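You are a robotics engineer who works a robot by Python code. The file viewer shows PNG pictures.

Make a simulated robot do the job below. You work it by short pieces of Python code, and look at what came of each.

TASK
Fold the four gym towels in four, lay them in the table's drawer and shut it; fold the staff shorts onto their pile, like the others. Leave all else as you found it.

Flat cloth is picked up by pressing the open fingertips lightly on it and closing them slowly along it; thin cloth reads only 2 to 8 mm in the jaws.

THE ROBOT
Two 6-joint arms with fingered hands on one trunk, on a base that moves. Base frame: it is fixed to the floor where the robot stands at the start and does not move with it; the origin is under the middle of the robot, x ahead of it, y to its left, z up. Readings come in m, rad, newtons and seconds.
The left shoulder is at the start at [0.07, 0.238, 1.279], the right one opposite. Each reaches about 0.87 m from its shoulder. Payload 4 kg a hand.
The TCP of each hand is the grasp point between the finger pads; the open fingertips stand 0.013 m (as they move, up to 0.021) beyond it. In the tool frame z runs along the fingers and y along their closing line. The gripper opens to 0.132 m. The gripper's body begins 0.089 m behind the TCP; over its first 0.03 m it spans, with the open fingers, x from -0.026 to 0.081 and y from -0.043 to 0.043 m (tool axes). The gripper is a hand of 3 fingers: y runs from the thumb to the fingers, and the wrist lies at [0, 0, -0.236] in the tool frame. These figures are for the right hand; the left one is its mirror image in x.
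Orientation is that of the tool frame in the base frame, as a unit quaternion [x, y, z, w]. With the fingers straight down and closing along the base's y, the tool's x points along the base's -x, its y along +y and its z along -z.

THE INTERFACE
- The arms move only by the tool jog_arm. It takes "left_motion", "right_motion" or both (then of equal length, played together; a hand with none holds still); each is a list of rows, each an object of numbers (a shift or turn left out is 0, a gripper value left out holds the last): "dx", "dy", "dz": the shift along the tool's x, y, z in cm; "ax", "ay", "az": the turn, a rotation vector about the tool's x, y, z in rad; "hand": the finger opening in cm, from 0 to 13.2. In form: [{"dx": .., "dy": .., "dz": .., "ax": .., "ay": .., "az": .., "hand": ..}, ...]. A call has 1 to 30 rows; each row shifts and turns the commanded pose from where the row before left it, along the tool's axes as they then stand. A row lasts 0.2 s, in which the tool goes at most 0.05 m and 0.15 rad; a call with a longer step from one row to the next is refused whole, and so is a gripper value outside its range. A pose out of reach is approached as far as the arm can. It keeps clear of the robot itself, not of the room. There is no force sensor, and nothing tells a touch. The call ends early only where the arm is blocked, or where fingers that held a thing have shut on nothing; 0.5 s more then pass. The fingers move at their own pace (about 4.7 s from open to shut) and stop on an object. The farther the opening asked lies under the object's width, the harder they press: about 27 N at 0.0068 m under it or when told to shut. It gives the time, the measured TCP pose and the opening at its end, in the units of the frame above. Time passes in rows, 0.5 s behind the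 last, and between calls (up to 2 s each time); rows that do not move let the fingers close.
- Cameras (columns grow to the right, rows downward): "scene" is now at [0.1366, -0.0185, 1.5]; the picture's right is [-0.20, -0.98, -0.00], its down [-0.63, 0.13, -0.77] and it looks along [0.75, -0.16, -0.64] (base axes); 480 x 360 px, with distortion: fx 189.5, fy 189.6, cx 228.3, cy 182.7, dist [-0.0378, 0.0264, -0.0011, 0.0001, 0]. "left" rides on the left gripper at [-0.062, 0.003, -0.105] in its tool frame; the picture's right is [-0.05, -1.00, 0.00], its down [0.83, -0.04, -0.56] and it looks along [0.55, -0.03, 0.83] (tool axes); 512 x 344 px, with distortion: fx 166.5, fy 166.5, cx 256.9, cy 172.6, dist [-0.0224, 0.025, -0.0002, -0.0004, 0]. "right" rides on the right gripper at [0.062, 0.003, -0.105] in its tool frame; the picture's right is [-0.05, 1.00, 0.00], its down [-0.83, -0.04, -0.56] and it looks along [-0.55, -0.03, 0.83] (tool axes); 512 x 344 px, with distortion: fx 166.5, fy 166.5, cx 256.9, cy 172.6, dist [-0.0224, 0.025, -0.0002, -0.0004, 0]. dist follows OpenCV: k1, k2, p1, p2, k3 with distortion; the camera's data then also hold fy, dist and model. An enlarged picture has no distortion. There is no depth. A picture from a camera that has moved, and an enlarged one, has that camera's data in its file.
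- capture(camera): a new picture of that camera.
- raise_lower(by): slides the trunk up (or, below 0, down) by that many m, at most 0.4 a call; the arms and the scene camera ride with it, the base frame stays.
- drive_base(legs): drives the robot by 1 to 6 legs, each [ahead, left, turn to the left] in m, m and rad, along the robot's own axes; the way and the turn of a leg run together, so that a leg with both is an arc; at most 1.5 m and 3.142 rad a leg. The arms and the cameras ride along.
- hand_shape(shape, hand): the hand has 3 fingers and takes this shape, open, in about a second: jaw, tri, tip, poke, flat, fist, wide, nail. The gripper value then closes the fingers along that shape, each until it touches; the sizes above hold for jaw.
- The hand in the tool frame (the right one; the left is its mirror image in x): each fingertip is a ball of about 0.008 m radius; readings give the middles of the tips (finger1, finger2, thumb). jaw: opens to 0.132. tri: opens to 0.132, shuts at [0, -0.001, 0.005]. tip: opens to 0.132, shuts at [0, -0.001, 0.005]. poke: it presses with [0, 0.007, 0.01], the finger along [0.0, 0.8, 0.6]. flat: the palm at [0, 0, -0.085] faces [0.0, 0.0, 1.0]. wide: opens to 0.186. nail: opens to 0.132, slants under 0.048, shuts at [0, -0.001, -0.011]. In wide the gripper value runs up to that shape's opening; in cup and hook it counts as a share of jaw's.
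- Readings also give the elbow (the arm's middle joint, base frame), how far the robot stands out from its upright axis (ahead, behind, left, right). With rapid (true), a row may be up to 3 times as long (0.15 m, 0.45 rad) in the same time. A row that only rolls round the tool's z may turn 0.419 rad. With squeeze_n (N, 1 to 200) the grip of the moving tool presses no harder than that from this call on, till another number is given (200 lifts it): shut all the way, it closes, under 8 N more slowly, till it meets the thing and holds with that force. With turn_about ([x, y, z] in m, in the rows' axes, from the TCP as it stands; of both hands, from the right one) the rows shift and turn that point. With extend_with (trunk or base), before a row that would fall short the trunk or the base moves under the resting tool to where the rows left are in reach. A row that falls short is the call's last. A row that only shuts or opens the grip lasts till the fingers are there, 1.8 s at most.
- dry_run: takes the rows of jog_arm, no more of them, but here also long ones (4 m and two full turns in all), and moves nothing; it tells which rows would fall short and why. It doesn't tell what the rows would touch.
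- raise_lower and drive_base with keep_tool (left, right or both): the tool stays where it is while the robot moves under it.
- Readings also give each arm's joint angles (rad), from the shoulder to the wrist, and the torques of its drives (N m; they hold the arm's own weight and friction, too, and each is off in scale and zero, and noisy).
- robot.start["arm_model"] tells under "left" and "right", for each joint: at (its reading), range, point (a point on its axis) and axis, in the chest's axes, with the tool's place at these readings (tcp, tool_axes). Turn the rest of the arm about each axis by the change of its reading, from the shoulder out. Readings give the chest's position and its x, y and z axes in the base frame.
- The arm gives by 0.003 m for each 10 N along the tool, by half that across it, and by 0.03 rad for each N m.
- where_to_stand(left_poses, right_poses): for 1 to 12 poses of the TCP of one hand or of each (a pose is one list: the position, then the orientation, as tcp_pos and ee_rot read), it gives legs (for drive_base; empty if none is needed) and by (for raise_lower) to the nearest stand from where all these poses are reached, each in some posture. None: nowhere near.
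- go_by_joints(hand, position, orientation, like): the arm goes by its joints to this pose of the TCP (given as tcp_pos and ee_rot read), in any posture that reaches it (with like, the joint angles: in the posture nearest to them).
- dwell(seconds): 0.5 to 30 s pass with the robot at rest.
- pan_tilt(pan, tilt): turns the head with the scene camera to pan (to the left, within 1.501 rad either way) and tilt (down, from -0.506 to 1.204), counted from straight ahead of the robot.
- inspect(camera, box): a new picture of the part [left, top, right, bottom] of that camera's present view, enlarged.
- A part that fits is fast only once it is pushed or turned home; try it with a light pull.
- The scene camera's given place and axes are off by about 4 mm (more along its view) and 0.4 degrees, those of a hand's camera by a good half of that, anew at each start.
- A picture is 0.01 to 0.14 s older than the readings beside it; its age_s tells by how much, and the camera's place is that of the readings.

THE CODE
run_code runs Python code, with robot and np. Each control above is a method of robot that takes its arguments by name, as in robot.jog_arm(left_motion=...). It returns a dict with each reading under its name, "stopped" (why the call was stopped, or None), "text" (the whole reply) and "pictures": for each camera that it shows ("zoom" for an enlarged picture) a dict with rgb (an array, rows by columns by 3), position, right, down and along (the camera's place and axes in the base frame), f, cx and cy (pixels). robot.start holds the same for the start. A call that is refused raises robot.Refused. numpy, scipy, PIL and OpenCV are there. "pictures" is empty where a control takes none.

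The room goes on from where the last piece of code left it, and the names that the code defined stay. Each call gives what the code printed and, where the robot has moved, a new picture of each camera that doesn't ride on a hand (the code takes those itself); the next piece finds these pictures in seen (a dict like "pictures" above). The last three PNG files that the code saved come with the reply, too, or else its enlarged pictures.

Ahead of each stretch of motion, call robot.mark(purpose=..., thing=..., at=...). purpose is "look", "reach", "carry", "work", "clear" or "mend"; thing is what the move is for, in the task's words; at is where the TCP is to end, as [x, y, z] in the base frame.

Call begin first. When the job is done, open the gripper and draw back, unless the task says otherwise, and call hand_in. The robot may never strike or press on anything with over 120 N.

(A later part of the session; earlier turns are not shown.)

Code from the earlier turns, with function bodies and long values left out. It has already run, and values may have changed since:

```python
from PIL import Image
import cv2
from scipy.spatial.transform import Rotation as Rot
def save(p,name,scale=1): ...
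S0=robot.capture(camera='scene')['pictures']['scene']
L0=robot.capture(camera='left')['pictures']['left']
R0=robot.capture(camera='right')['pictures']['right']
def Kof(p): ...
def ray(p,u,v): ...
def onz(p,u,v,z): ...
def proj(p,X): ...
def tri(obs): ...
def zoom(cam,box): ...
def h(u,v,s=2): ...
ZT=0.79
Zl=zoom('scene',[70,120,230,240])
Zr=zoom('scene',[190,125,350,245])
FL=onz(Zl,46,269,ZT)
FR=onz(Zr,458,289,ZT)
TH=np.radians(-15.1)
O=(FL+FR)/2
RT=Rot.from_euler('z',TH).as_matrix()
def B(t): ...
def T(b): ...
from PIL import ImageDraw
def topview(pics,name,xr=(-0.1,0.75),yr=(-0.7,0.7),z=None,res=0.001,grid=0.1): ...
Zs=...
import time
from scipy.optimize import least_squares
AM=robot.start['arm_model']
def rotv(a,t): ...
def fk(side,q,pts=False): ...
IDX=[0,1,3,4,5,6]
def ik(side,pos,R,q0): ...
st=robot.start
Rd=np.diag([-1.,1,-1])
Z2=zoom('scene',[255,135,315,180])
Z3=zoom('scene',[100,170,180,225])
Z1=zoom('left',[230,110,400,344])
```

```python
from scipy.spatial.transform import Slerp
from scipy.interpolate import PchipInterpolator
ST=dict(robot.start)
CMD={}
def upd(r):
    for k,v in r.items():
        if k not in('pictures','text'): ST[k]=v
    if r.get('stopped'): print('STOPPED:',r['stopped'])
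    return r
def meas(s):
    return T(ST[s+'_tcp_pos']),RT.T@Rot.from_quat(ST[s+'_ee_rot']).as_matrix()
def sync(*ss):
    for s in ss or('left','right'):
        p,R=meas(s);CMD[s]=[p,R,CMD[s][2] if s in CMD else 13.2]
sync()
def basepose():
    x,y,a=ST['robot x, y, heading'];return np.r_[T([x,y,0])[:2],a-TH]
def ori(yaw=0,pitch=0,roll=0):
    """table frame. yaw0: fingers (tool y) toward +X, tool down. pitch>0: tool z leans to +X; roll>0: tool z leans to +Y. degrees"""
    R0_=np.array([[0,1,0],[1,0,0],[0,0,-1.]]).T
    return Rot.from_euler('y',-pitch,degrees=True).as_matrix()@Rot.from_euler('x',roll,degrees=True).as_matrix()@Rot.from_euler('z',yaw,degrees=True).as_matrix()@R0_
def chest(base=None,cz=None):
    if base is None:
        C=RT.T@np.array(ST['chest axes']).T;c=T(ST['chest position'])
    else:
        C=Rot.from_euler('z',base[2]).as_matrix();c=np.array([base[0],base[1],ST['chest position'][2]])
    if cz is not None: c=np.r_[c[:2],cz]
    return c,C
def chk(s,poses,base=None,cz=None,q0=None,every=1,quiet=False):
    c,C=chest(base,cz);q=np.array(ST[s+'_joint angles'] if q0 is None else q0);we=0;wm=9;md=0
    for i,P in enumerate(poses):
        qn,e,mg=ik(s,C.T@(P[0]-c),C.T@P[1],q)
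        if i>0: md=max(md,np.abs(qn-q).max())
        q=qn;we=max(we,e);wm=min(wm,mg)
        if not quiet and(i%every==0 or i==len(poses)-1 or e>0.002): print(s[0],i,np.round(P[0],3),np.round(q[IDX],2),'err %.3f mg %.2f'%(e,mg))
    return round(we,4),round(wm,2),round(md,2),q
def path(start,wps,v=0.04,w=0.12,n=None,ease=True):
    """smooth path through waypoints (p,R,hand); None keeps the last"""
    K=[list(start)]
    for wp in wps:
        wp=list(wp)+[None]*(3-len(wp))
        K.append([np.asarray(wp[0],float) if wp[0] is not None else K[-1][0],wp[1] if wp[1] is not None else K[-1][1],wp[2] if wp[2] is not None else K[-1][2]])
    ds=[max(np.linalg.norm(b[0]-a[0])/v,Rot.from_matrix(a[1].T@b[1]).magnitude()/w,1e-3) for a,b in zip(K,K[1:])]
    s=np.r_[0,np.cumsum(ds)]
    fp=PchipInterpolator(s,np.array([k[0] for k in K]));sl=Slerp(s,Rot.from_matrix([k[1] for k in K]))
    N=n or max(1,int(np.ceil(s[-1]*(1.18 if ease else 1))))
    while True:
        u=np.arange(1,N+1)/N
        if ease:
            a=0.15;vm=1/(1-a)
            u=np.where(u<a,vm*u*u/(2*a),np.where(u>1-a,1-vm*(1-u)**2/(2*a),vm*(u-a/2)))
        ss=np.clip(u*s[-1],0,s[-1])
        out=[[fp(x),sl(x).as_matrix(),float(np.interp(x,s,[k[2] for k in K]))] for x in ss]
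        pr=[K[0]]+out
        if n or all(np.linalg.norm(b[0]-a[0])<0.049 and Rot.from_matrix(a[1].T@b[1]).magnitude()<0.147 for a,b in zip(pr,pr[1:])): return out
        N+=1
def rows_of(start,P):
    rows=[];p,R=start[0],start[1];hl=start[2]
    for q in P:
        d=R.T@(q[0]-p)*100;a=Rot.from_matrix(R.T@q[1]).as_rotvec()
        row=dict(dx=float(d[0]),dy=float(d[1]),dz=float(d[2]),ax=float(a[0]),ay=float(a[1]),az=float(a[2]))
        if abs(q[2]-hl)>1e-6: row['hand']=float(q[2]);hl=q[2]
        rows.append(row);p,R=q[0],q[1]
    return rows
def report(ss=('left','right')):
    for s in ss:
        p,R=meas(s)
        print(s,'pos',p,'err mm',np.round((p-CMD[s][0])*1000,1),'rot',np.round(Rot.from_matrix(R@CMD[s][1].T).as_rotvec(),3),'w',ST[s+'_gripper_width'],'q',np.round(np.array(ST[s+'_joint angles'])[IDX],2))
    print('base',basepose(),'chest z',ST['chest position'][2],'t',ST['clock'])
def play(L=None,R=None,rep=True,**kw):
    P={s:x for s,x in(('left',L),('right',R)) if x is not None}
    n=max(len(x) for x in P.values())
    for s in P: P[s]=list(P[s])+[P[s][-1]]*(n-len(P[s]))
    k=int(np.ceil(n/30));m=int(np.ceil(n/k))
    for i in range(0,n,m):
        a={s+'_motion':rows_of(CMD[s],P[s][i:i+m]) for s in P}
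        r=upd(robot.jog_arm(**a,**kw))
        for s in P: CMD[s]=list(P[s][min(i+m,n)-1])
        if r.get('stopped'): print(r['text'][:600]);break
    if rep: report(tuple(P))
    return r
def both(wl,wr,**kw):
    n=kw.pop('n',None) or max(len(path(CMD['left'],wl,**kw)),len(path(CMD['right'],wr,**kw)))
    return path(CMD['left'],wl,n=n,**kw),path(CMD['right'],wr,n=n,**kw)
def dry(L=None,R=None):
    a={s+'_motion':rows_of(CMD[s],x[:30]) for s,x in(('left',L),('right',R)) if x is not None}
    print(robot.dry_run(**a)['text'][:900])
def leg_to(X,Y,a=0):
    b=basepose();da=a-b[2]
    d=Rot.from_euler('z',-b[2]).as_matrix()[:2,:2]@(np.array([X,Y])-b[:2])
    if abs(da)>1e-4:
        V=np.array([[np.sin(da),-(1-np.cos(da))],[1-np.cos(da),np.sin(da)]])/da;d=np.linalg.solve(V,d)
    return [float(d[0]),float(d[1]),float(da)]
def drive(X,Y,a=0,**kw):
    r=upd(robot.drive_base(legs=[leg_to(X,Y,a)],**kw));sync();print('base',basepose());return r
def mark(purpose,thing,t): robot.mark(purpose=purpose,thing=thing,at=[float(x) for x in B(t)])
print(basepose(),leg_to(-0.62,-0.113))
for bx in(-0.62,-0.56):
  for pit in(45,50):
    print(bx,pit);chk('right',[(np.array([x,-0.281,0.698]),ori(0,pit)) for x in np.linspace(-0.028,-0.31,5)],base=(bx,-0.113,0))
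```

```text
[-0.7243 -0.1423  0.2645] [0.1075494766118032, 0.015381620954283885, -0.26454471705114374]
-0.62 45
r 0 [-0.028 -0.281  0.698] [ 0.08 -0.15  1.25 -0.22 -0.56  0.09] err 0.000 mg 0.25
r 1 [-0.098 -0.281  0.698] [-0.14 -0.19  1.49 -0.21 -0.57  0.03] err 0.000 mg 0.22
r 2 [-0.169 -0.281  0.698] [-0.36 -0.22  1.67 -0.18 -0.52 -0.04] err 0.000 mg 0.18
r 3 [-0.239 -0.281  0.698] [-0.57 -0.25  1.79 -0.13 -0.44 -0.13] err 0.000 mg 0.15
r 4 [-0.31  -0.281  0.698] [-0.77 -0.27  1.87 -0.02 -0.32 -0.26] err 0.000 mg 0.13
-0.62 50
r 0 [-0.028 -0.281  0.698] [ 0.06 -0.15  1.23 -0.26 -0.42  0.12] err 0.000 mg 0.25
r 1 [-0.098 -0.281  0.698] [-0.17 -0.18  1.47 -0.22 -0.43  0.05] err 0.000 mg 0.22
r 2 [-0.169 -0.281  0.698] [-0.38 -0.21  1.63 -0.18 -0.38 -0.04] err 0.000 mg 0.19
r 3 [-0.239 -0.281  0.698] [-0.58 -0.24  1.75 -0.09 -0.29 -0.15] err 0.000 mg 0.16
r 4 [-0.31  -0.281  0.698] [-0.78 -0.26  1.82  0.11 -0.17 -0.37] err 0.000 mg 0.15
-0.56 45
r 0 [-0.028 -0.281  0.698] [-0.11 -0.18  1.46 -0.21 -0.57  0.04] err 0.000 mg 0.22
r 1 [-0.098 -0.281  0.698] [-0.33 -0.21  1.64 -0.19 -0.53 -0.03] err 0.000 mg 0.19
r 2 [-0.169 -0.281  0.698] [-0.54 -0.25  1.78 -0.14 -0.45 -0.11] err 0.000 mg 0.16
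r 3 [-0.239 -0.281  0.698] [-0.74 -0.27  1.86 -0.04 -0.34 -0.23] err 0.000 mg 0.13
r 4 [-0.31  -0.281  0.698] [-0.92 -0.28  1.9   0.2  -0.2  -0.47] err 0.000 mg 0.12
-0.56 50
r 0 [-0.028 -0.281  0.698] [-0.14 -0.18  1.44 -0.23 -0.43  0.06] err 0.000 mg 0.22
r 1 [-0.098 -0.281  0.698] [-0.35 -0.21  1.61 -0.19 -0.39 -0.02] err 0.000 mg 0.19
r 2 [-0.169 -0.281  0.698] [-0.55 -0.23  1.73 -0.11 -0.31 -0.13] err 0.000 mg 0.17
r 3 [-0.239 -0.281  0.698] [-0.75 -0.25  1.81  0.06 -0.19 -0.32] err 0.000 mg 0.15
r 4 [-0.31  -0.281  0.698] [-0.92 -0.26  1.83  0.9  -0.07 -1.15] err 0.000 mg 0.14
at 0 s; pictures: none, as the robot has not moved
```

```python
t0=time.time()
mark('reach','drawer',[-0.29,-0.457,0.828])
r=drive(-0.62,-0.113,0)
r=upd(robot.pan_tilt(pan=-0.12,tilt=0.85));sync()
report();print(time.time()-t0)
Za=zoom('scene',[220,150,340,240]);save(Za,'za.png',2)
R1=robot.capture(camera='right')['pictures']['right'];save(R1,'r1.png',2)
print(proj(robot.capture(camera='scene')['pictures']['scene'],[B([-0.028,-0.281,0.698])]),proj(R1,[B([-0.028,-0.281,0.698])]))
```

```text
base [-0.6233 -0.1125  0.0015]
left pos [-0.1908  0.1253  0.8276] err mm [0. 0. 0.] rot [0. 0. 0.] w 0.132 q [ 0.1  -0.    1.9  -0.   -2.    1.57]
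right pos [-0.2945 -0.4558  0.8279] err mm [0. 0. 0.] rot [0. 0. 0.] w 0.132 q [-0.29  0.69  2.17  0.67 -1.75 -1.2 ]
base [-0.6232 -0.1124  0.0015] chest z 1.2782 t 3.0
2.248018741607666
[[249.5301 215.3838]] [[340.4925 233.2868]]
at 3 s; pictures: scene, za.png, r1.png
```

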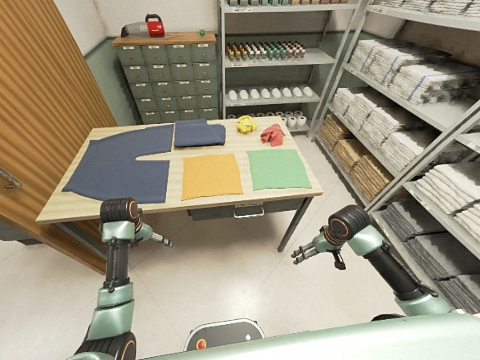

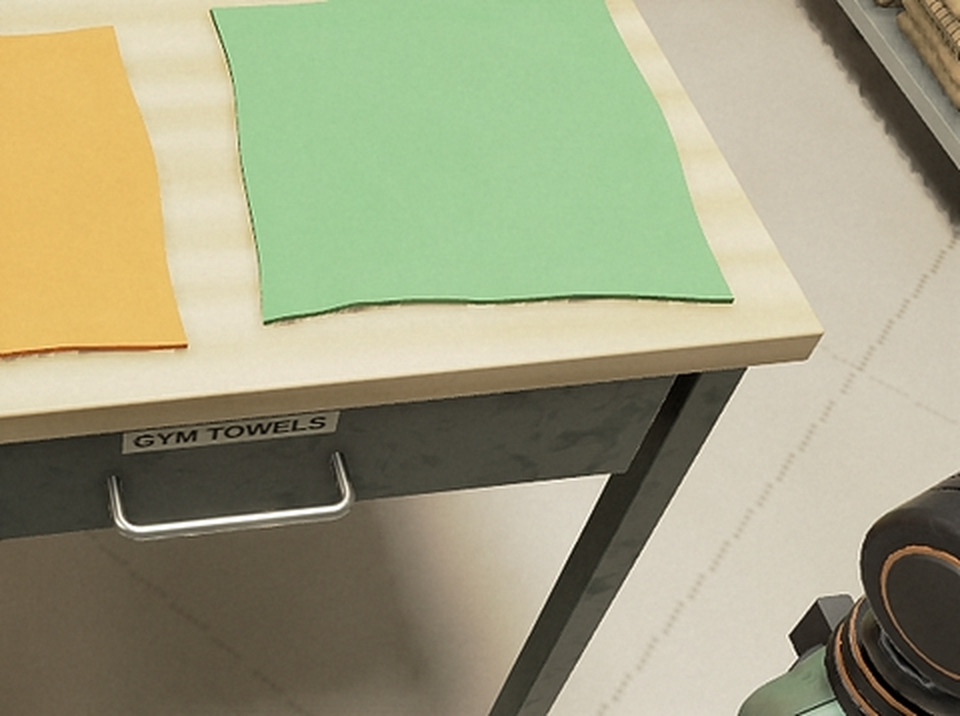

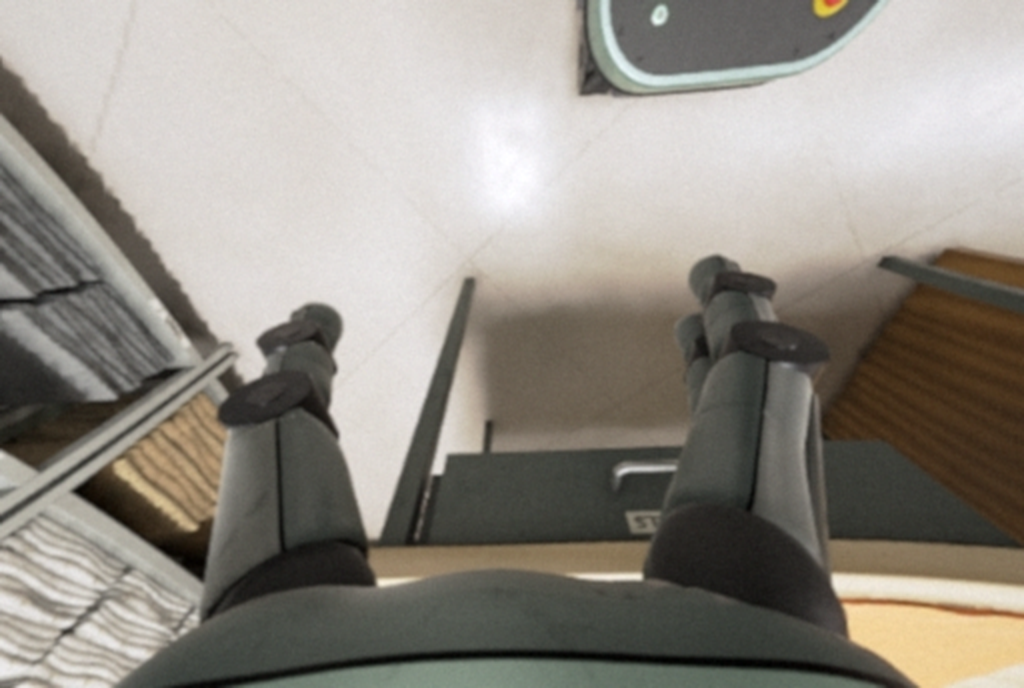

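```python
H=np.array([-0.028,-0.281,0.698]);Rh=ori(0,48)
pre=H-0.06*Rh[:,2]
P=path(CMD['right'],[(pre,Rh,3.6)],w=0.11)
for x in P: x[2]=3.6
print(len(P),chk('right',P,quiet=True))
mark('reach','drawer',pre)
r=play(R=P);print(ST['right_fingertips'])
R2=robot.capture(camera='right')['pictures']['right'];save(R2,'r2.png',2)
print(proj(R2,[B(H),B(H+[0,0.07,0]),B(H-[0,0.07,0])])*2)
```

```text
19 (np.float64(0.0), np.float64(0.21), np.float64(0.12), array([-0.1114, -0.1946,  0.    ,  1.5634, -0.1976, -0.6145,  0.0038]))
right pos [-0.0808 -0.2858  0.7415] err mm [-8.2 -4.8  3.4] rot [-0.022  0.022  0.049] w 0.0345 q [-0.14 -0.18  1.62 -0.13 -0.66 -0.09]
base [-0.6232 -0.1124  0.0015] chest z 1.2782 t 7.5
[[0.0118, 0.0264, 0.0043], [-0.0125, 0.0264, 0.0045], [-0.0004, -0.0275, 0.0038]]
[[522.5889 255.954 ]
 [524.5127  90.7928]
 [521.2958 363.5236]]
at 8 s; pictures: scene, r2.png
```

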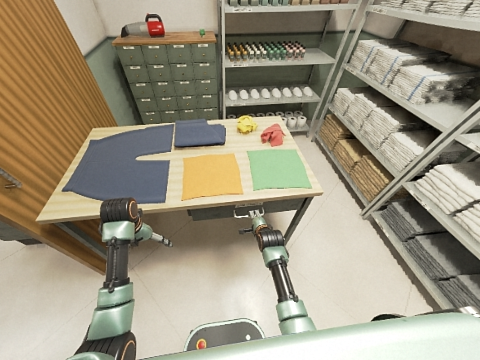

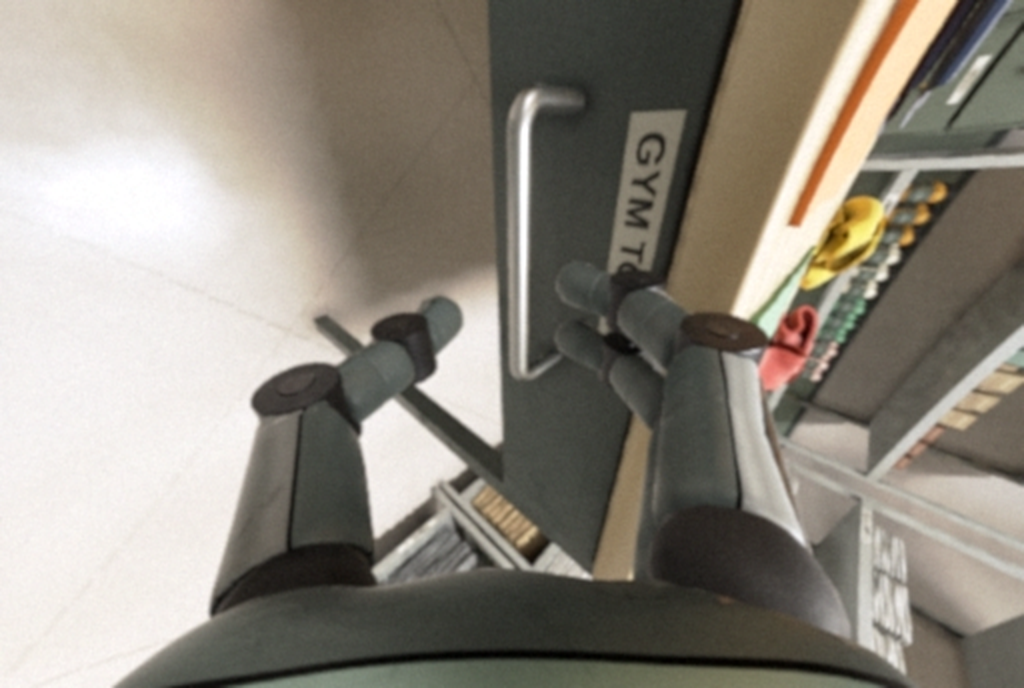

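```python
print(r['text'])
c=robot.capture(camera='right');print(c.keys(),c['text'])
R2=c['pictures']['right'];save(R2,'r2.png',2)
print(T(R2['position']), meas('right')[0]+meas('right')[1]@np.array([0.062,0.003,-0.105]),CMD['right'][0]+CMD['right'][1]@np.array([0.062,0.003,-0.105]))
```

```text
clock: 7.5
left_tcp_pos: [0.5865, 0.1181, 0.8274]
left_ee_rot: [0.131, 0.991, 0.0, -0.001]
left_gripper_width: 0.132
left_shape: jaw
left_fingertips: [[-0.0122, 0.0742, 0.0048], [0.0123, 0.0739, 0.0057], [-0.0003, -0.0747, 0.0041]]
left_joint angles: [0.098, -0.002, 0.0, 1.897, -0.002, -1.995, 1.571]
left_joint torques: [7.59, 0.33, 0.05, 5.96, 0.01, -0.1, -0.03]
left_elbow: [0.295, 0.196, 0.962]
right_tcp_pos: [0.5855, -0.3081, 0.7415]
right_ee_rot: [0.712, 0.579, 0.241, 0.315]
right_gripper_width: 0.0345
right_shape: jaw
right_fingertips: [[0.0118, 0.0264, 0.0043], [-0.0125, 0.0264, 0.0045], [-0.0004, -0.0275, 0.0038]]
right_joint angles: [-0.136, -0.175, 0.0, 1.62, -0.129, -0.665, -0.089]
right_joint torques: [5.53, -1.98, -0.36, 6.21, 0.19, 0.71, -0.04]
right_elbow: [0.115, -0.189, 0.962]
right hand out of reach, approached as far as the arm can: row 18 (row 18: the arm would meet the robot's body; short by 0.006 m and 0.035 rad)
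right joints allow a turn about the tool's z of: [2.967, -2.793]
trunk travel left (down, up): [-0.724, 0.216]
robot x, y, heading: [0.107, 0.0006, -0.262]
stands out: [0.58, 0.27, 0.32, 0.3]
chest position: [0.1095, 0.0009, 1.2782]
chest axes: [[0.9656, -0.2598, -0.0017], [0.2598, 0.9656, -0.0002], [0.0017, -0.0002, 1.0]]
head pan, tilt: [-0.12, 0.852]
dict_keys(['stopped', 'text', 'taken', 'pictures']) taken
[-0.1578 -0.2263  0.8141] [-0.1582 -0.2259  0.8143] [-0.1486 -0.219   0.8106]
at 8 s; pictures: r2.png
```

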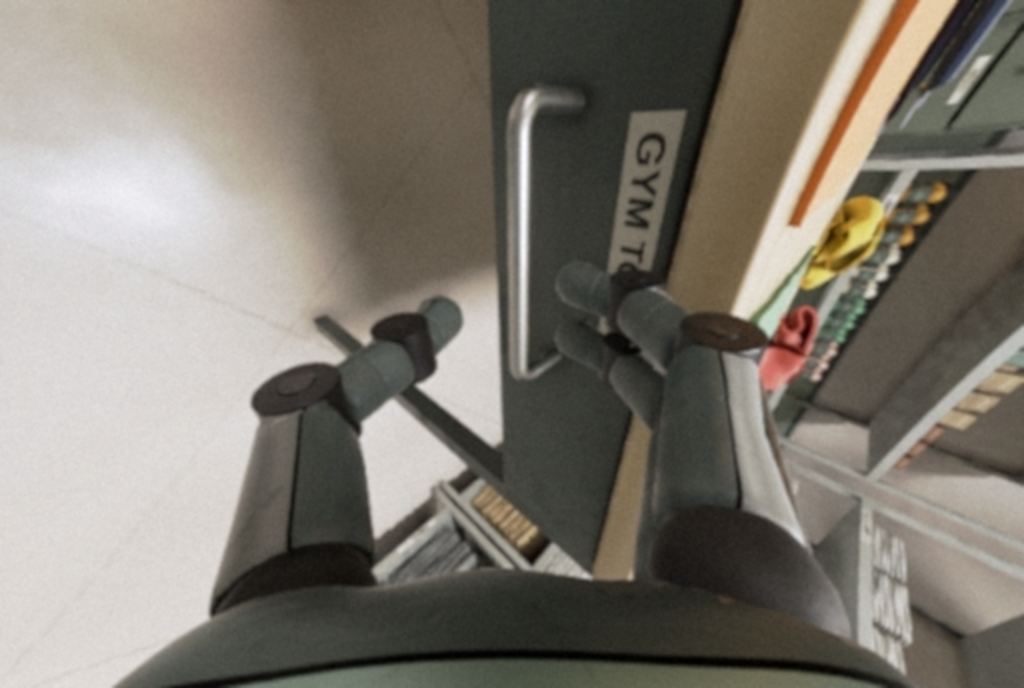

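```python
def notes(r):
    ks=set(k for k in r.keys())
    for l in r['text'].split('\n'):
        if l.split(':')[0] not in ks and 'allow a turn' not in l: print('NOTE',l)
_upd0=upd
def upd(r):
    _upd0(r);notes(r);return r
sync('right')
def intool(p,s,u,v,x):
    o,d=ray(p,u,v);P0,R=meas(s);o=R.T@(T(o)-P0);d=R.T@(RT.T@d);return o+d*(x-o[0])/d[0]
for nm,(u,v),x in[('tip',(578,285),.012),('distal disc',(635,280),.021),('mid disc',(722,331),.024),('mid outer',(768,340),.024),('thumb tip',(440,317),0),('th distal',(398,328),.009),('th mid',(296,387),.012),('th mid outer',(252,400),.012)]:
    print(nm,intool(R2,'right',*h(u,v),x))
for nm,o in[('Lroot',[(Za,*h(113,480)),(R2,*h(578,99))]),('Lbend',[(Za,*h(129,530)),(R2,*h(524,105))]),('Rbend',[(Za,*h(344,508)),(R2,*h(520,372))]),('labBL',[(Za,*h(126,455)),(R2,*h(631,112))]),('orange FR',[(Za,*h(187,346)),(R2,*h(796,225))])]:
    X,e=tri(o);print(nm,T(X),e)
H=np.array([-0.028,-0.295,0.698])
for lean in(8,12,16):
    Rh=ori(0,55,lean)
    P=path(CMD['right'],[(H+0.003*Rh[:,2],Rh)]);P+=path(P[-1],[(H+[-0.28,0,0],)])
    print(lean,chk('right',P,quiet=True));dry(R=P)
```

```text
tip [0.012  0.0236 0.008 ]
distal disc [ 0.021   0.0373 -0.0107]
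mid disc [ 0.024   0.0442 -0.0458]
mid outer [ 0.024   0.051  -0.0498]
thumb tip [ 0.     -0.0294  0.0107]
th distal [ 0.009  -0.0372 -0.0123]
th mid [ 0.012  -0.0519 -0.0438]
th mid outer [ 0.012  -0.0599 -0.0479]
Lroot [ 0.0063 -0.2111  0.7009] [0.0009, 0.0009]
Lbend [-0.0286 -0.2154  0.6979] [0.0002, 0.0002]
Rbend [-0.0365 -0.3467  0.7065] [0.0022, 0.0022]
labBL [ 0.0037 -0.2176  0.7309] [0.0005, 0.0005]
orange FR [ 0.0279 -0.2566  0.8007] [0.002, 0.002]
8 (np.float64(0.0), np.float64(0.28), np.float64(0.28), array([-0.7573, -0.072 ,  0.    ,  1.7655,  1.2022, -0.1606, -1.2687]))
every row is in reach
right fingertips at the last pose, as now bent (base frame): [[0.384, -0.25, 0.717], [0.381, -0.273, 0.715], [0.352, -0.254, 0.673]]
12 (np.float64(0.0), np.float64(0.29), np.float64(0.34), array([-0.7482, -0.0156,  0.    ,  1.759 ,  1.3255, -0.2182, -1.3344]))
every row is in reach
right fingertips at the last pose, as now bent (base frame): [[0.384, -0.25, 0.718], [0.381, -0.273, 0.715], [0.352, -0.254, 0.673]]
16 (np.float64(0.0), np.float64(0.3), np.float64(0.42), array([-0.7359,  0.0389,  0.    ,  1.7466,  1.4321, -0.2769, -1.3853]))
every row is in reach
right fingertips at the last pose, as now bent (base frame): [[0.383, -0.249, 0.718], [0.382, -0.273, 0.714], [0.352, -0.253, 0.673]]
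at 8 s; pictures: scene
```

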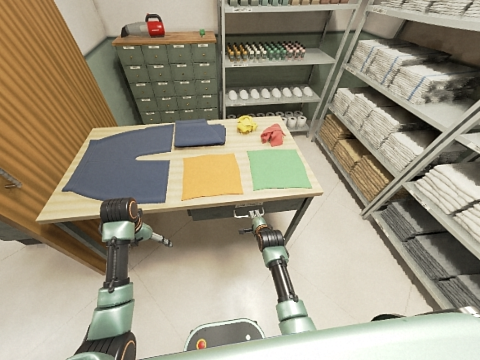

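```python
H=np.array([-0.031,-0.295,0.700]);Rh=ori(0,52,8)
G=H+0.003*Rh[:,2]
mark('reach','drawer',G)
P=path(CMD['right'],[(G-0.025*Rh[:,2],Rh),(G,Rh)],v=0.02,w=0.07)
P.append([G,Rh,0.0])
r=play(R=P);print(ST['right_fingertips'])
save(robot.capture(camera='right')['pictures']['right'],'r2.png',2)
```

```text
right pos [-0.0287 -0.2942  0.699 ] err mm [-0.   0.4  0.8] rot [ 0.002 -0.001  0.004] w 0.0 q [ 0.04 -0.05  1.25  0.29 -0.4  -0.3 ]
base [-0.6232 -0.1124  0.0015] chest z 1.2782 t 10.5
[[0.0126, 0.0061, 0.0049], [-0.0125, 0.0039, 0.0061], [-0.0006, -0.0035, 0.0043]]
at 11 s; pictures: scene, r2.png
```

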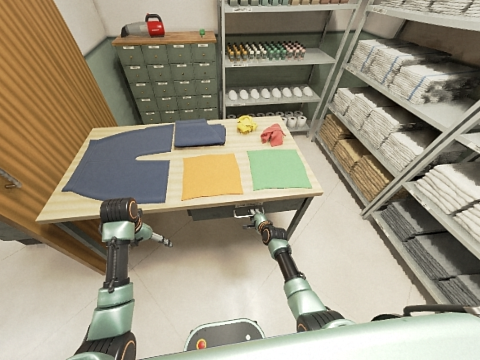

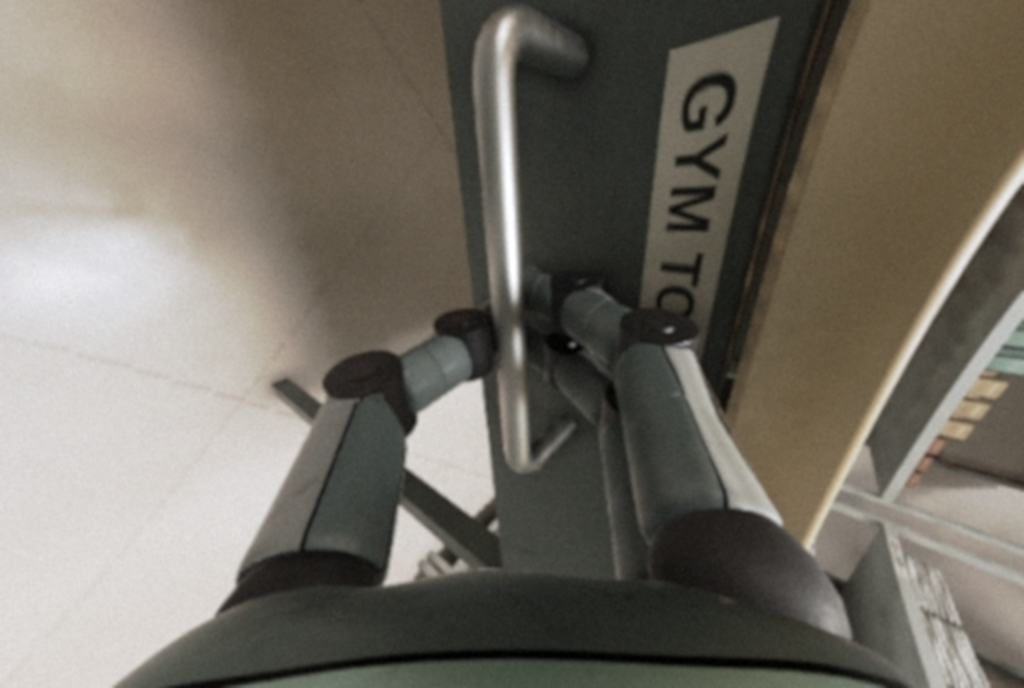

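```python
G2=G+[-0.24,0,0]
mark('work','drawer',G2)
r=play(R=path(CMD['right'],[(G2,)],v=0.02));print(ST['right_fingertips'],ST['right_joint torques'])
Za=zoom('scene',[170,170,330,290]);save(Za,'za.png',2)
save(robot.capture(camera='right')['pictures']['right'],'r2.png',2)
```

```text
right pos [-0.2642 -0.2943  0.697 ] err mm [ 4.5  0.2 -1.2] rot [ 0.003 -0.     0.001] w 0.0 q [-0.65 -0.08  1.77  0.57 -0.26 -0.63]
base [-0.6232 -0.1125  0.0015] chest z 1.2782 t 14.2
[[0.0126, 0.0061, 0.0049], [-0.013, 0.0032, 0.0047], [-0.0003, 0.0016, 0.0018]] [-6.42, -1.02, -0.23, 5.41, 0.3, 0.11, -0.09]
at 14 s; pictures: scene, za.png, r2.png
```

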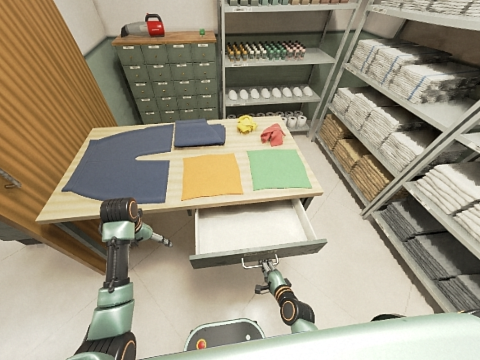

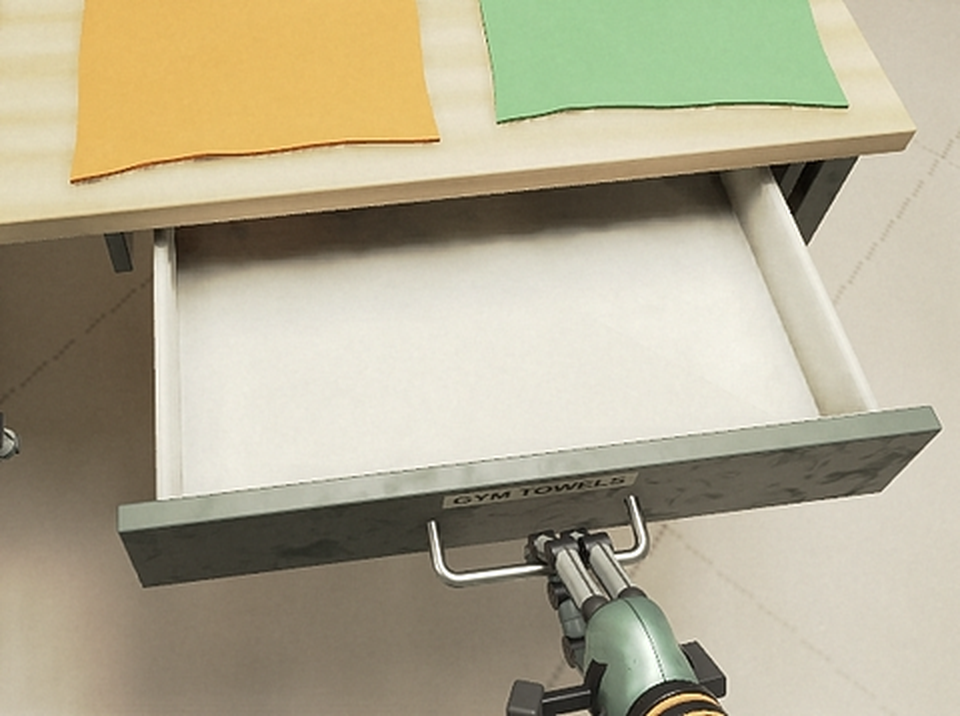

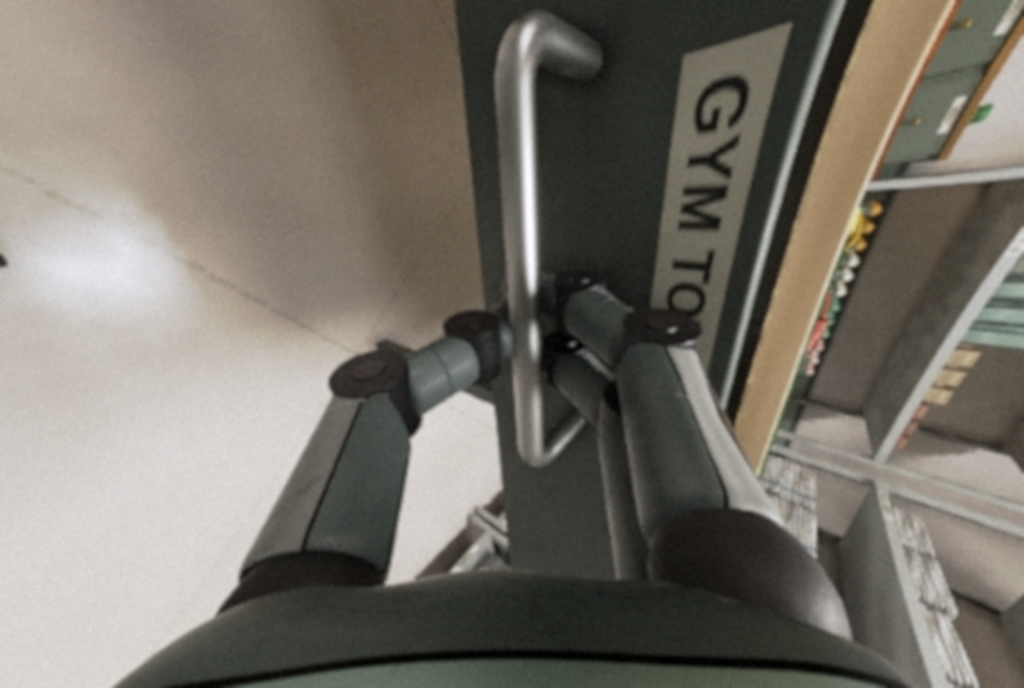

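```python
def atX(p,u,v,val,ax=0):
    o,d=ray(p,u,v);o=T(o);d=RT.T@d;return o+d*(val-o[ax])/d[ax]
XF=0.005-0.2335
for nm,uv in[('front top L',(119,533)),('front top R',(941,428)),('front bot L',(143,587)),('front bot R',(884,491))]:
    print(nm,atX(Za,*h(*uv),XF))
for nm,uv in[('back top L',(117,506)),('back top R',(932,406))]: print(nm,atX(Za,*h(*uv),0.756,2))
for z in(0.74,0.75):
  for nm,uv in[('Lwall out',(156,495)),('Lwall in',(169,495)),('Rwall in',(866,410)),('Rwall out',(878,408))]: print(z,nm,atX(Za,*h(*uv),z,2))
for z in(0.65,0.66,0.67):
  print(z,atX(Za,*h(184,490),z,2),atX(Za,*h(819,414),z,2))
def vdry(s,poses,base,cz=None,other=None):
    """dry run of poses as if the base stood at base"""
    b=basepose();Rz=Rot.from_euler('z',b[2]-base[2]).as_matrix();dz=0 if cz is None else ST['chest position'][2]-cz
    f=lambda ps:[[Rz@(np.asarray(p[0])-[base[0],base[1],0])+[b[0],b[1],dz],Rz@p[1],CMD[s][2]] for p in ps]
    a={s+'_motion':rows_of(CMD[s],f(poses))}
    if other is not None:
        o='left' if s=='right' else 'right';a[o+'_motion']=rows_of(CMD[o],f(other))
    t=robot.dry_run(**a)['text']
    return ' | '.join(l for l in t.split('\n') if 'fingertips' not in l)[:420]
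for x in(0.40,0.46,0.52,0.58):
    for y in(0.15,0.125,0.10):
        print(x,y,vdry('right',[(np.array([x,-0.25,0.85]),ori()),(np.array([x,-y,0.805]),ori())],(0,0,0)))
```

```text
front top L [-0.2285 -0.0055  0.7613]
front top R [-0.2285 -0.5509  0.7698]
front bot L [-0.2285 -0.0053  0.6511]
front bot R [-0.2285 -0.5537  0.657 ]
back top L [-0.2091 -0.0031  0.756 ]
back top R [-0.2077 -0.5604  0.756 ]
0.74 Lwall out [-0.1987 -0.0262  0.74  ]
0.74 Lwall in [-0.1998 -0.0349  0.74  ]
0.74 Rwall in [-0.1987 -0.5225  0.74  ]
0.74 Rwall out [-0.1983 -0.5315  0.74  ]
0.75 Lwall out [-0.2026 -0.0275  0.75  ]
0.75 Lwall in [-0.2037 -0.036   0.75  ]
0.75 Rwall in [-0.2026 -0.5172  0.75  ]
0.75 Rwall out [-0.2022 -0.5261  0.75  ]
0.65 [-0.1623 -0.0356  0.65  ] [-0.1622 -0.5327  0.65  ]
0.66 [-0.1662 -0.0367  0.66  ] [-0.1662 -0.5278  0.66  ]
0.67 [-0.1701 -0.0377  0.67  ] [-0.1701 -0.5229  0.67  ]
0.4 0.15 right hand would fall short: row 1, 2 (row 1: joint 5 at its end (1 is at the shoulder); short by 0.009 m and 0.052 rad; no clear posture reaches the last pose from here; it does with the base 0.071 m ahead and 0.071 to the left; it does with the tool turned by [0.244, -0.07, 0.0] rad about the base axes; with extend_with the robot looks for a place from which the rows are in reach)
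0.4 0.125 right hand would fall short: row 1, 2 (row 1: joint 5 at its end (1 is at the shoulder); short by 0.009 m and 0.052 rad; no clear posture reaches the last pose from here; it does with the base 0.0 m ahead and 0.1 to the left; it does with the tool turned by [0.506, -0.14, 0.0] rad about the base axes; with extend_with the robot looks for a place from which the rows are in reach)
0.4 0.1 right hand would fall short: row 1, 2 (row 1: joint 5 at its end (1 is at the shoulder); short by 0.009 m and 0.052 rad; no clear posture reaches the last pose from here; it does with the base 0.0 m ahead and 0.1 to the left; it does with the tool turned by [0.506, -0.14, 0.0] rad about the base axes; with extend_with the robot looks for a place from which the rows are in reach)
0.46 0.15 right hand would fall short: row 1, 2 (row 1: joint 5 at its end (1 is at the shoulder); short by 0.005 m and 0.017 rad; the last pose is in reach with the trunk moved by 0.2 m; with extend_with the robot looks for a place from which the rows are in reach)
0.46 0.125 right hand would fall short: row 1, 2 (row 1: joint 5 at its end (1 is at the shoulder); short by 0.005 m and 0.017 rad; no clear posture reaches the last pose from here; it does with the base 0.0 m ahead and 0.1 to the left; it does with the tool turned by [0.244, -0.07, 0.0] rad about the base axes; with extend_with the robot looks for a place from which the rows are in reach)
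0.46 0.1 right hand would fall short: row 1, 2 (row 1: joint 5 at its end (1 is at the shoulder); short by 0.005 m and 0.017 rad; no clear posture reaches the last pose from here; it does with the base 0.0 m ahead and 0.1 to the left; it does with the tool turned by [0.506, -0.14, 0.0] rad about the base axes; with extend_with the robot looks for a place from which the rows are in reach)
0.52 0.15 right hand would fall short: row 2 (row 2: the arm would meet the robot's body; short by 0.024 m and 0.0 rad; the last pose is in reach with the trunk moved by 0.15 m; with extend_with the robot looks for a place from which the rows are in reach)
0.52 0.125 right hand would fall short: row 2 (row 2: the arm would meet the robot's body; short by 0.05 m and 0.0 rad; the last pose is in reach with the trunk moved by 0.2 m; with extend_with the robot looks for a place from which the rows are in reach)
0.52 0.1 right hand would fall short: row 2 (row 2: the arm would meet the robot's body; short by 0.076 m and 0.0 rad; the last pose is in reach with the trunk moved by 0.2 m; with extend_with the robot looks for a place from which the rows are in reach)
0.58 0.15 every row is in reach
0.58 0.125 every row is in reach
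0.58 0.1 right hand would fall short: row 2 (row 2: the arm would meet the robot's body; short by 0.018 m and 0.0 rad; the last pose is in reach with the trunk moved by 0.05 m; with extend_with the robot looks for a place from which the rows are in reach)
at 14 s; pictures: scene
```

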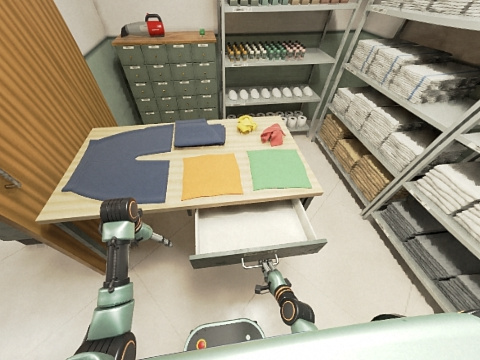

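```python
import re
c,C=chest()
lim={}
for q1 in(-0.5,-0.2,0,0.15,0.3,0.45,0.6,0.8,1.0):
  out=[]
  for q4 in(0.8,1.4):
    q2s=np.r_[0.1,np.arange(-0.1,-0.401,-0.02)]
    ps=[]
    for q2 in q2s:
        p,R=fk('right',[q1,q2,0,q4,0,-1.0,0]);ps.append([c+C@p,C@R,0.0])
    t=robot.dry_run(right_motion=rows_of(CMD['right'],ps))['text']
    m=re.search(r'fall short: row (\d+)',t)
    out.append((round(float(q2s[int(m.group(1))-1]),2),re.search(r'\(row \d+: ([^;]*)',t).group(1)) if m else None)
  print(q1,out)
```

```text
-0.5 [(-0.1, "the arm would meet the robot's body"), (-0.18, "the arm would meet the robot's body")]
-0.2 [(-0.18, "the arm would meet the robot's body"), (-0.18, "the arm would meet the robot's body")]
0 [(-0.18, "the arm would meet the robot's body"), (-0.18, "the arm would meet the robot's body")]
0.15 [(-0.18, "the arm would meet the robot's body"), (-0.18, "the arm would meet the robot's body")]
0.3 [(-0.18, "the arm would meet the robot's body"), (-0.18, "the arm would meet the robot's body")]
0.45 [(-0.22, "the arm would meet the robot's body"), (-0.22, "the arm would meet the robot's body")]
0.6 [(-0.26, "the arm would meet the robot's body"), (-0.26, "the arm would meet the robot's body")]
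0.8 [(-0.32, "the arm would meet the robot's body"), (-0.32, "the arm would meet the robot's body")]
1.0 [(-0.36, "the arm would meet the robot's body"), (-0.36, "the arm would meet the robot's body")]
at 14 s; pictures: scene
```

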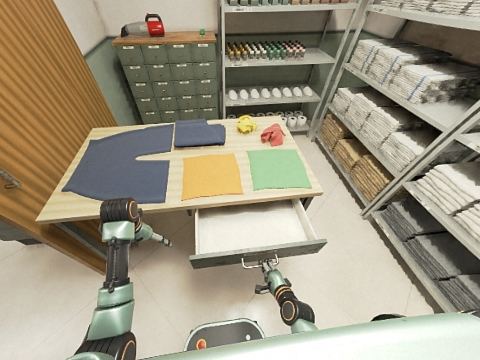

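```python
def q2min(q1): return -0.165-0.28*max(0,q1-0.3)
def chk(s,poses,base=None,cz=None,q0=None,every=1,quiet=True):
    c,C=chest(base,cz);q=np.array(ST[s+'_joint angles'] if q0 is None else q0);we=0;wm=9;md=0;wb=9
    for i,P in enumerate(poses):
        qn,e,mg=ik(s,C.T@(P[0]-c),C.T@P[1],q)
        if i>0: md=max(md,np.abs(qn-q).max())
        q=qn;we=max(we,e);wm=min(wm,mg);bm=q[1]-q2min(q[0]);wb=min(wb,bm)
        if not quiet and(i%every==0 or i==len(poses)-1): print(s[0],i,np.round(P[0],3),np.round(q[IDX],2),'err %.3f mg %.2f body %.2f'%(e,mg,bm))
    return 'err %.3f lim %.2f body %.2f step %.2f'%(we,wm,wb,md)
QN=[0.4,0,0,1.3,0,-1.6,0]
Yc=-0.113;s_=0.122
keys=[([0.183,Yc-s_,0.803],ori()),([0.183,Yc-s_,0.83],ori(0,3,3)),([0.21,Yc-s_,0.90],ori(0,15,10)),([0.27,Yc-s_,0.95],ori(0,25,13)),([0.18,Yc-s_,0.85],ori(0,35,14)),([0.11,Yc-s_,0.815],ori(0,45,14)),([0.07,Yc-s_,0.86],ori(0,45,14))]
for bx in(-0.42,-0.39,-0.36):
    for cz in(1.278,1.33,1.38):
        print(bx,cz,[chk('right',[(np.array(p),R)],(bx,Yc,0),cz,QN)[4:-10] for p,R in keys])
```

```text
-0.42 1.278 ['0.000 lim 0.19 body 0.06', '0.000 lim 0.19 body 0.05', '0.000 lim 0.22 body 0.06', '0.000 lim 0.26 body 0.13', '0.000 lim 0.22 body -0.02', '0.000 lim 0.18 body -0.06', '0.000 lim 0.09 body -0.15']
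-0.42 1.33 ['0.000 lim 0.20 body 0.09', '0.000 lim 0.21 body 0.06', '0.000 lim 0.23 body 0.06', '0.000 lim 0.27 body 0.13', '0.000 lim 0.24 body 0.00', '0.000 lim 0.22 body -0.02', '0.000 lim 0.15 body -0.09']
-0.42 1.38 ['0.005 lim 0.15 body 0.15', '0.000 lim 0.22 body 0.09', '0.000 lim 0.25 body 0.07', '0.000 lim 0.27 body 0.13', '0.000 lim 0.26 body 0.02', '0.000 lim 0.25 body 0.01', '0.000 lim 0.20 body -0.04']
-0.39 1.278 ['0.000 lim 0.16 body -0.00', '0.000 lim 0.17 body -0.01', '0.000 lim 0.20 body 0.01', '0.000 lim 0.24 body 0.09', '0.000 lim 0.20 body -0.04', '0.000 lim 0.15 body -0.08', '0.000 lim 0.05 body -0.19']
-0.39 1.33 ['0.000 lim 0.18 body 0.02', '0.000 lim 0.19 body 0.01', '0.000 lim 0.21 body 0.02', '0.000 lim 0.25 body 0.08', '0.000 lim 0.22 body -0.01', '0.000 lim 0.20 body -0.04', '0.000 lim 0.12 body -0.11']
-0.39 1.38 ['0.000 lim 0.20 body 0.06', '0.000 lim 0.21 body 0.03', '0.000 lim 0.23 body 0.03', '0.000 lim 0.26 body 0.08', '0.000 lim 0.25 body 0.01', '0.000 lim 0.23 body -0.00', '0.000 lim 0.18 body -0.06']
-0.36 1.278 ['0.000 lim 0.13 body -0.06', '0.000 lim 0.14 body -0.07', '0.000 lim 0.17 body -0.04', '0.000 lim 0.22 body 0.04', '0.000 lim 0.17 body -0.07', '0.000 lim 0.12 body -0.11', '0.000 lim 0.00 body -0.24']
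-0.36 1.33 ['0.000 lim 0.16 body -0.04', '0.000 lim 0.16 body -0.05', '0.000 lim 0.19 body -0.03', '0.000 lim 0.23 body 0.03', '0.000 lim 0.20 body -0.03', '0.000 lim 0.18 body -0.06', '0.000 lim 0.09 body -0.14']
-0.36 1.38 ['0.000 lim 0.18 body -0.00', '0.000 lim 0.19 body -0.02', '0.000 lim 0.21 body -0.02', '0.000 lim 0.24 body 0.04', '0.000 lim 0.23 body -0.01', '0.000 lim 0.22 body -0.02', '0.000 lim 0.16 body -0.08']
at 14 s; pictures: none, as the robot has not moved
```

```python
p,Rm=meas('right')
p0=p.copy()
PR=[[p0,Rh,1.8],[p0,Rh,3.4],[p0,Rh,3.4],[p0,Rh,3.4],[p0,Rh,3.4],[p0,Rh,3.4]]
PR+=path(PR[-1],[(p0-0.05*Rh[:,2],Rh,3.4),([-0.27,-0.29,0.815],ori(0,35,10),4.2),([-0.09,-0.25,0.83],ori(0,10,12),5.0)])
PL=path(CMD['left'],[([-0.09,0.024,0.83],ori(0,10,-12),5.0)],n=len(PR))
print(len(PR),chk('right',PR),chk('left',PL));dry(PL,PR)
```

```text
16 err 0.000 lim 0.21 body -0.01 step 0.35 err 0.000 lim 0.02 body 0.00 step 0.12
right hand would fall short: row 12, 13, 14, 15, 16 (row 12: the arm would meet the robot's body; short by 0.029 m and 0.087 rad; another posture of the arm reaches the last pose; with extend_with the robot looks for a place from which the rows are in reach)
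left fingertips at the last pose, as now bent (base frame): [[0.724, -0.037, 0.842], [0.731, -0.015, 0.837], [0.586, 0.012, 0.814]]
right fingertips at the last pose, as now bent (base frame): [[0.595, -0.26, 0.829], [0.587, -0.282, 0.824], [0.587, -0.271, 0.83]]
at 14 s; pictures: scene
```

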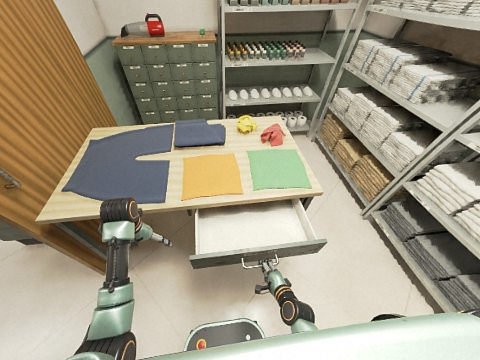

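```python
def ok(L=None,R=None):
    n=max(len(x) for x in(L,R) if x is not None)
    a={}
    for s,x in(('left',L),('right',R)):
        if x is None: continue
        x=list(x)+[x[-1]]*(n-len(x))
        if n>30: x=[x[i] for i in np.unique(np.round(np.linspace(0,n-1,30)).astype(int))]
        a[s+'_motion']=rows_of(CMD[s],x)
    t=robot.dry_run(**a)['text']
    if 'every row is in reach' in t and 'short' not in t: return True
    print('DRY:',' | '.join(l for l in t.split('\n') if 'fingertips' not in l)[:700]);return False
def go(L=None,R=None,**kw):
    if not ok(L,R): raise RuntimeError('dry run failed')
    return play(L,R,**kw)
PR=[[p0,Rh,3.4]]
PR+=path(PR[-1],[(p0-0.05*Rh[:,2],Rh,3.4),([-0.265,-0.325,0.815],ori(0,35,14),4.2),([-0.09,-0.25,0.83],ori(0,10,14),5.0)])
PL=path(CMD['left'],[([-0.09,0.024,0.83],ori(0,10,-14),5.0)],n=len(PR))
print(len(PR),chk('right',PR),chk('left',PL))
mark('clear','drawer',[-0.09,-0.25,0.83])
if ok(PL,PR):
    play(R=PR[:1],rep=False);print(ST['right_gripper_width'])
    PL=path(CMD['left'],[([-0.09,0.024,0.83],ori(0,10,-14),5.0)],n=len(PR)+2)
    for x in PL: x[2]=5.0
    PR=path(CMD['right'],[(p0-0.05*Rh[:,2],Rh,3.4),([-0.265,-0.325,0.815],ori(0,35,14),4.2),([-0.09,-0.25,0.83],ori(0,10,14),5.0)],n=len(PL))
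    go(PL,PR)
    mark('reach','orange gym towel',[0.14,-0.25,0.93])
    upd(robot.raise_lower(by=0.10));sync()
    drive(-0.39,-0.113,0)
    upd(robot.pan_tilt(pan=0,tilt=1.0));sync();report()
    print(ST['left_fingertips'],ST['right_fingertips'])
    L1=robot.capture(camera='left')['pictures']['left'];R1=robot.capture(camera='right')['pictures']['right']
    save(L1,'l1.png',2);save(R1,'r1.png',2)
```

```text
12 err 0.000 lim 0.23 body 0.04 step 0.31 err 0.000 lim 0.02 body 0.03 step 0.16
0.0
left pos [-0.0909  0.0248  0.8312] err mm [-0.9  0.8  1.2] rot [ 0.002 -0.005  0.005] w 0.049 q [ 0.26 -0.14  1.65  0.1  -1.73  0.03]
right pos [-0.0907 -0.2499  0.8305] err mm [-0.7  0.1  0.5] rot [ 0.003 -0.     0.001] w 0.049 q [ 0.27 -0.13  1.65  0.12 -1.74  0.03]
base [-0.6232 -0.1124  0.0015] chest z 1.2782 t 18.9
base [-0.3904 -0.1145 -0.0045]
left pos [0.1425 0.0223 0.931 ] err mm [0. 0. 0.] rot [0. 0. 0.] w 0.0493 q [ 0.26 -0.14  1.65  0.1  -1.73  0.03]
right pos [ 0.1416 -0.252   0.9305] err mm [0. 0. 0.] rot [0. 0. 0.] w 0.049 q [ 0.27 -0.13  1.64  0.12 -1.73  0.03]
base [-0.3905 -0.1146 -0.0045] chest z 1.3785 t 24.2
[[-0.0118, 0.0322, 0.0048], [0.0133, 0.032, 0.0048], [0.0007, -0.0338, 0.0041]] [[0.0115, 0.0322, 0.0055], [-0.0123, 0.0319, 0.0057], [0.0004, -0.0329, 0.0044]]
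at 24 s; pictures: scene, l1.png, r1.png
```

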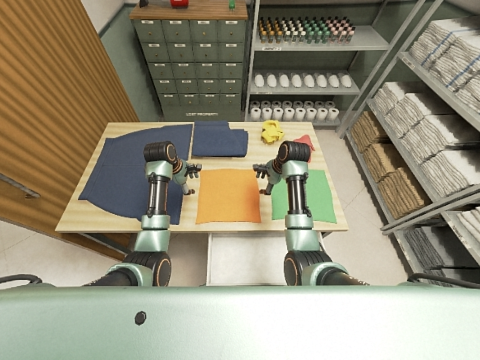

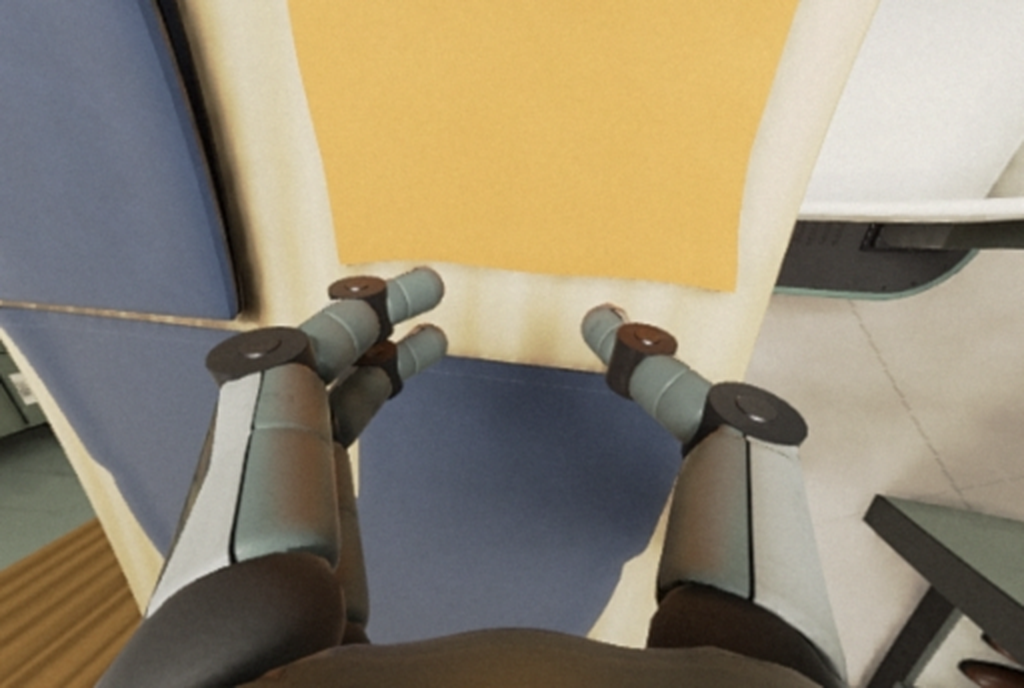

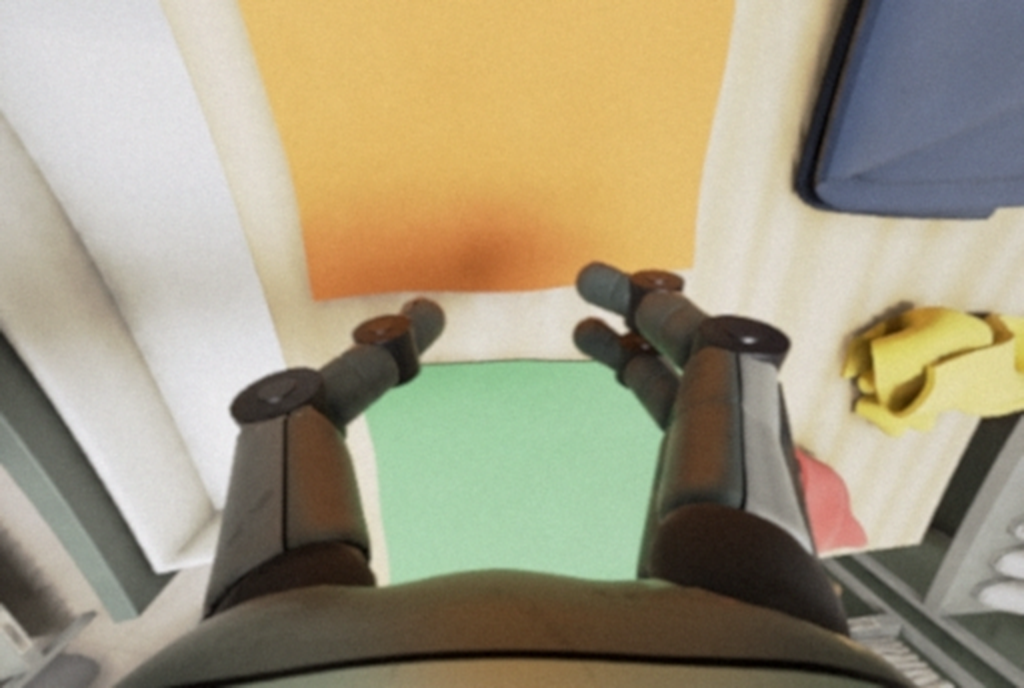

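```python
print('drawer front',atX(R1,*h(135,618),0.758,2),atX(R1,*h(172,575),0.758,2),'floor corner',atX(R1,*h(213,512),0.662,2))
Zo=zoom('scene',[185,160,275,228]);save(Zo,'za.png',2)
print(T(onz(L1,*h(342,263),0.794)),T(onz(L1,*h(735,291),0.794)),T(onz(R1,*h(314,299),0.794)),T(onz(R1,*h(693,268),0.794)))
_=topview([Zo],'t1.png',xr=(-0.05,0.42),yr=(-0.35,0.12),z=0.794,res=0.0005,grid=0.05)
```

```text
drawer front [-0.22   -0.5612  0.758 ] [-0.1796 -0.5197  0.758 ] floor corner [-0.2121 -0.5351  0.662 ]
[0.309  0.0232 0.794 ] [0.0089 0.0217 0.794 ] [ 0.02  -0.258  0.794] [ 0.3127 -0.2564  0.794 ]
at 24 s; pictures: za.png, t1.png
```

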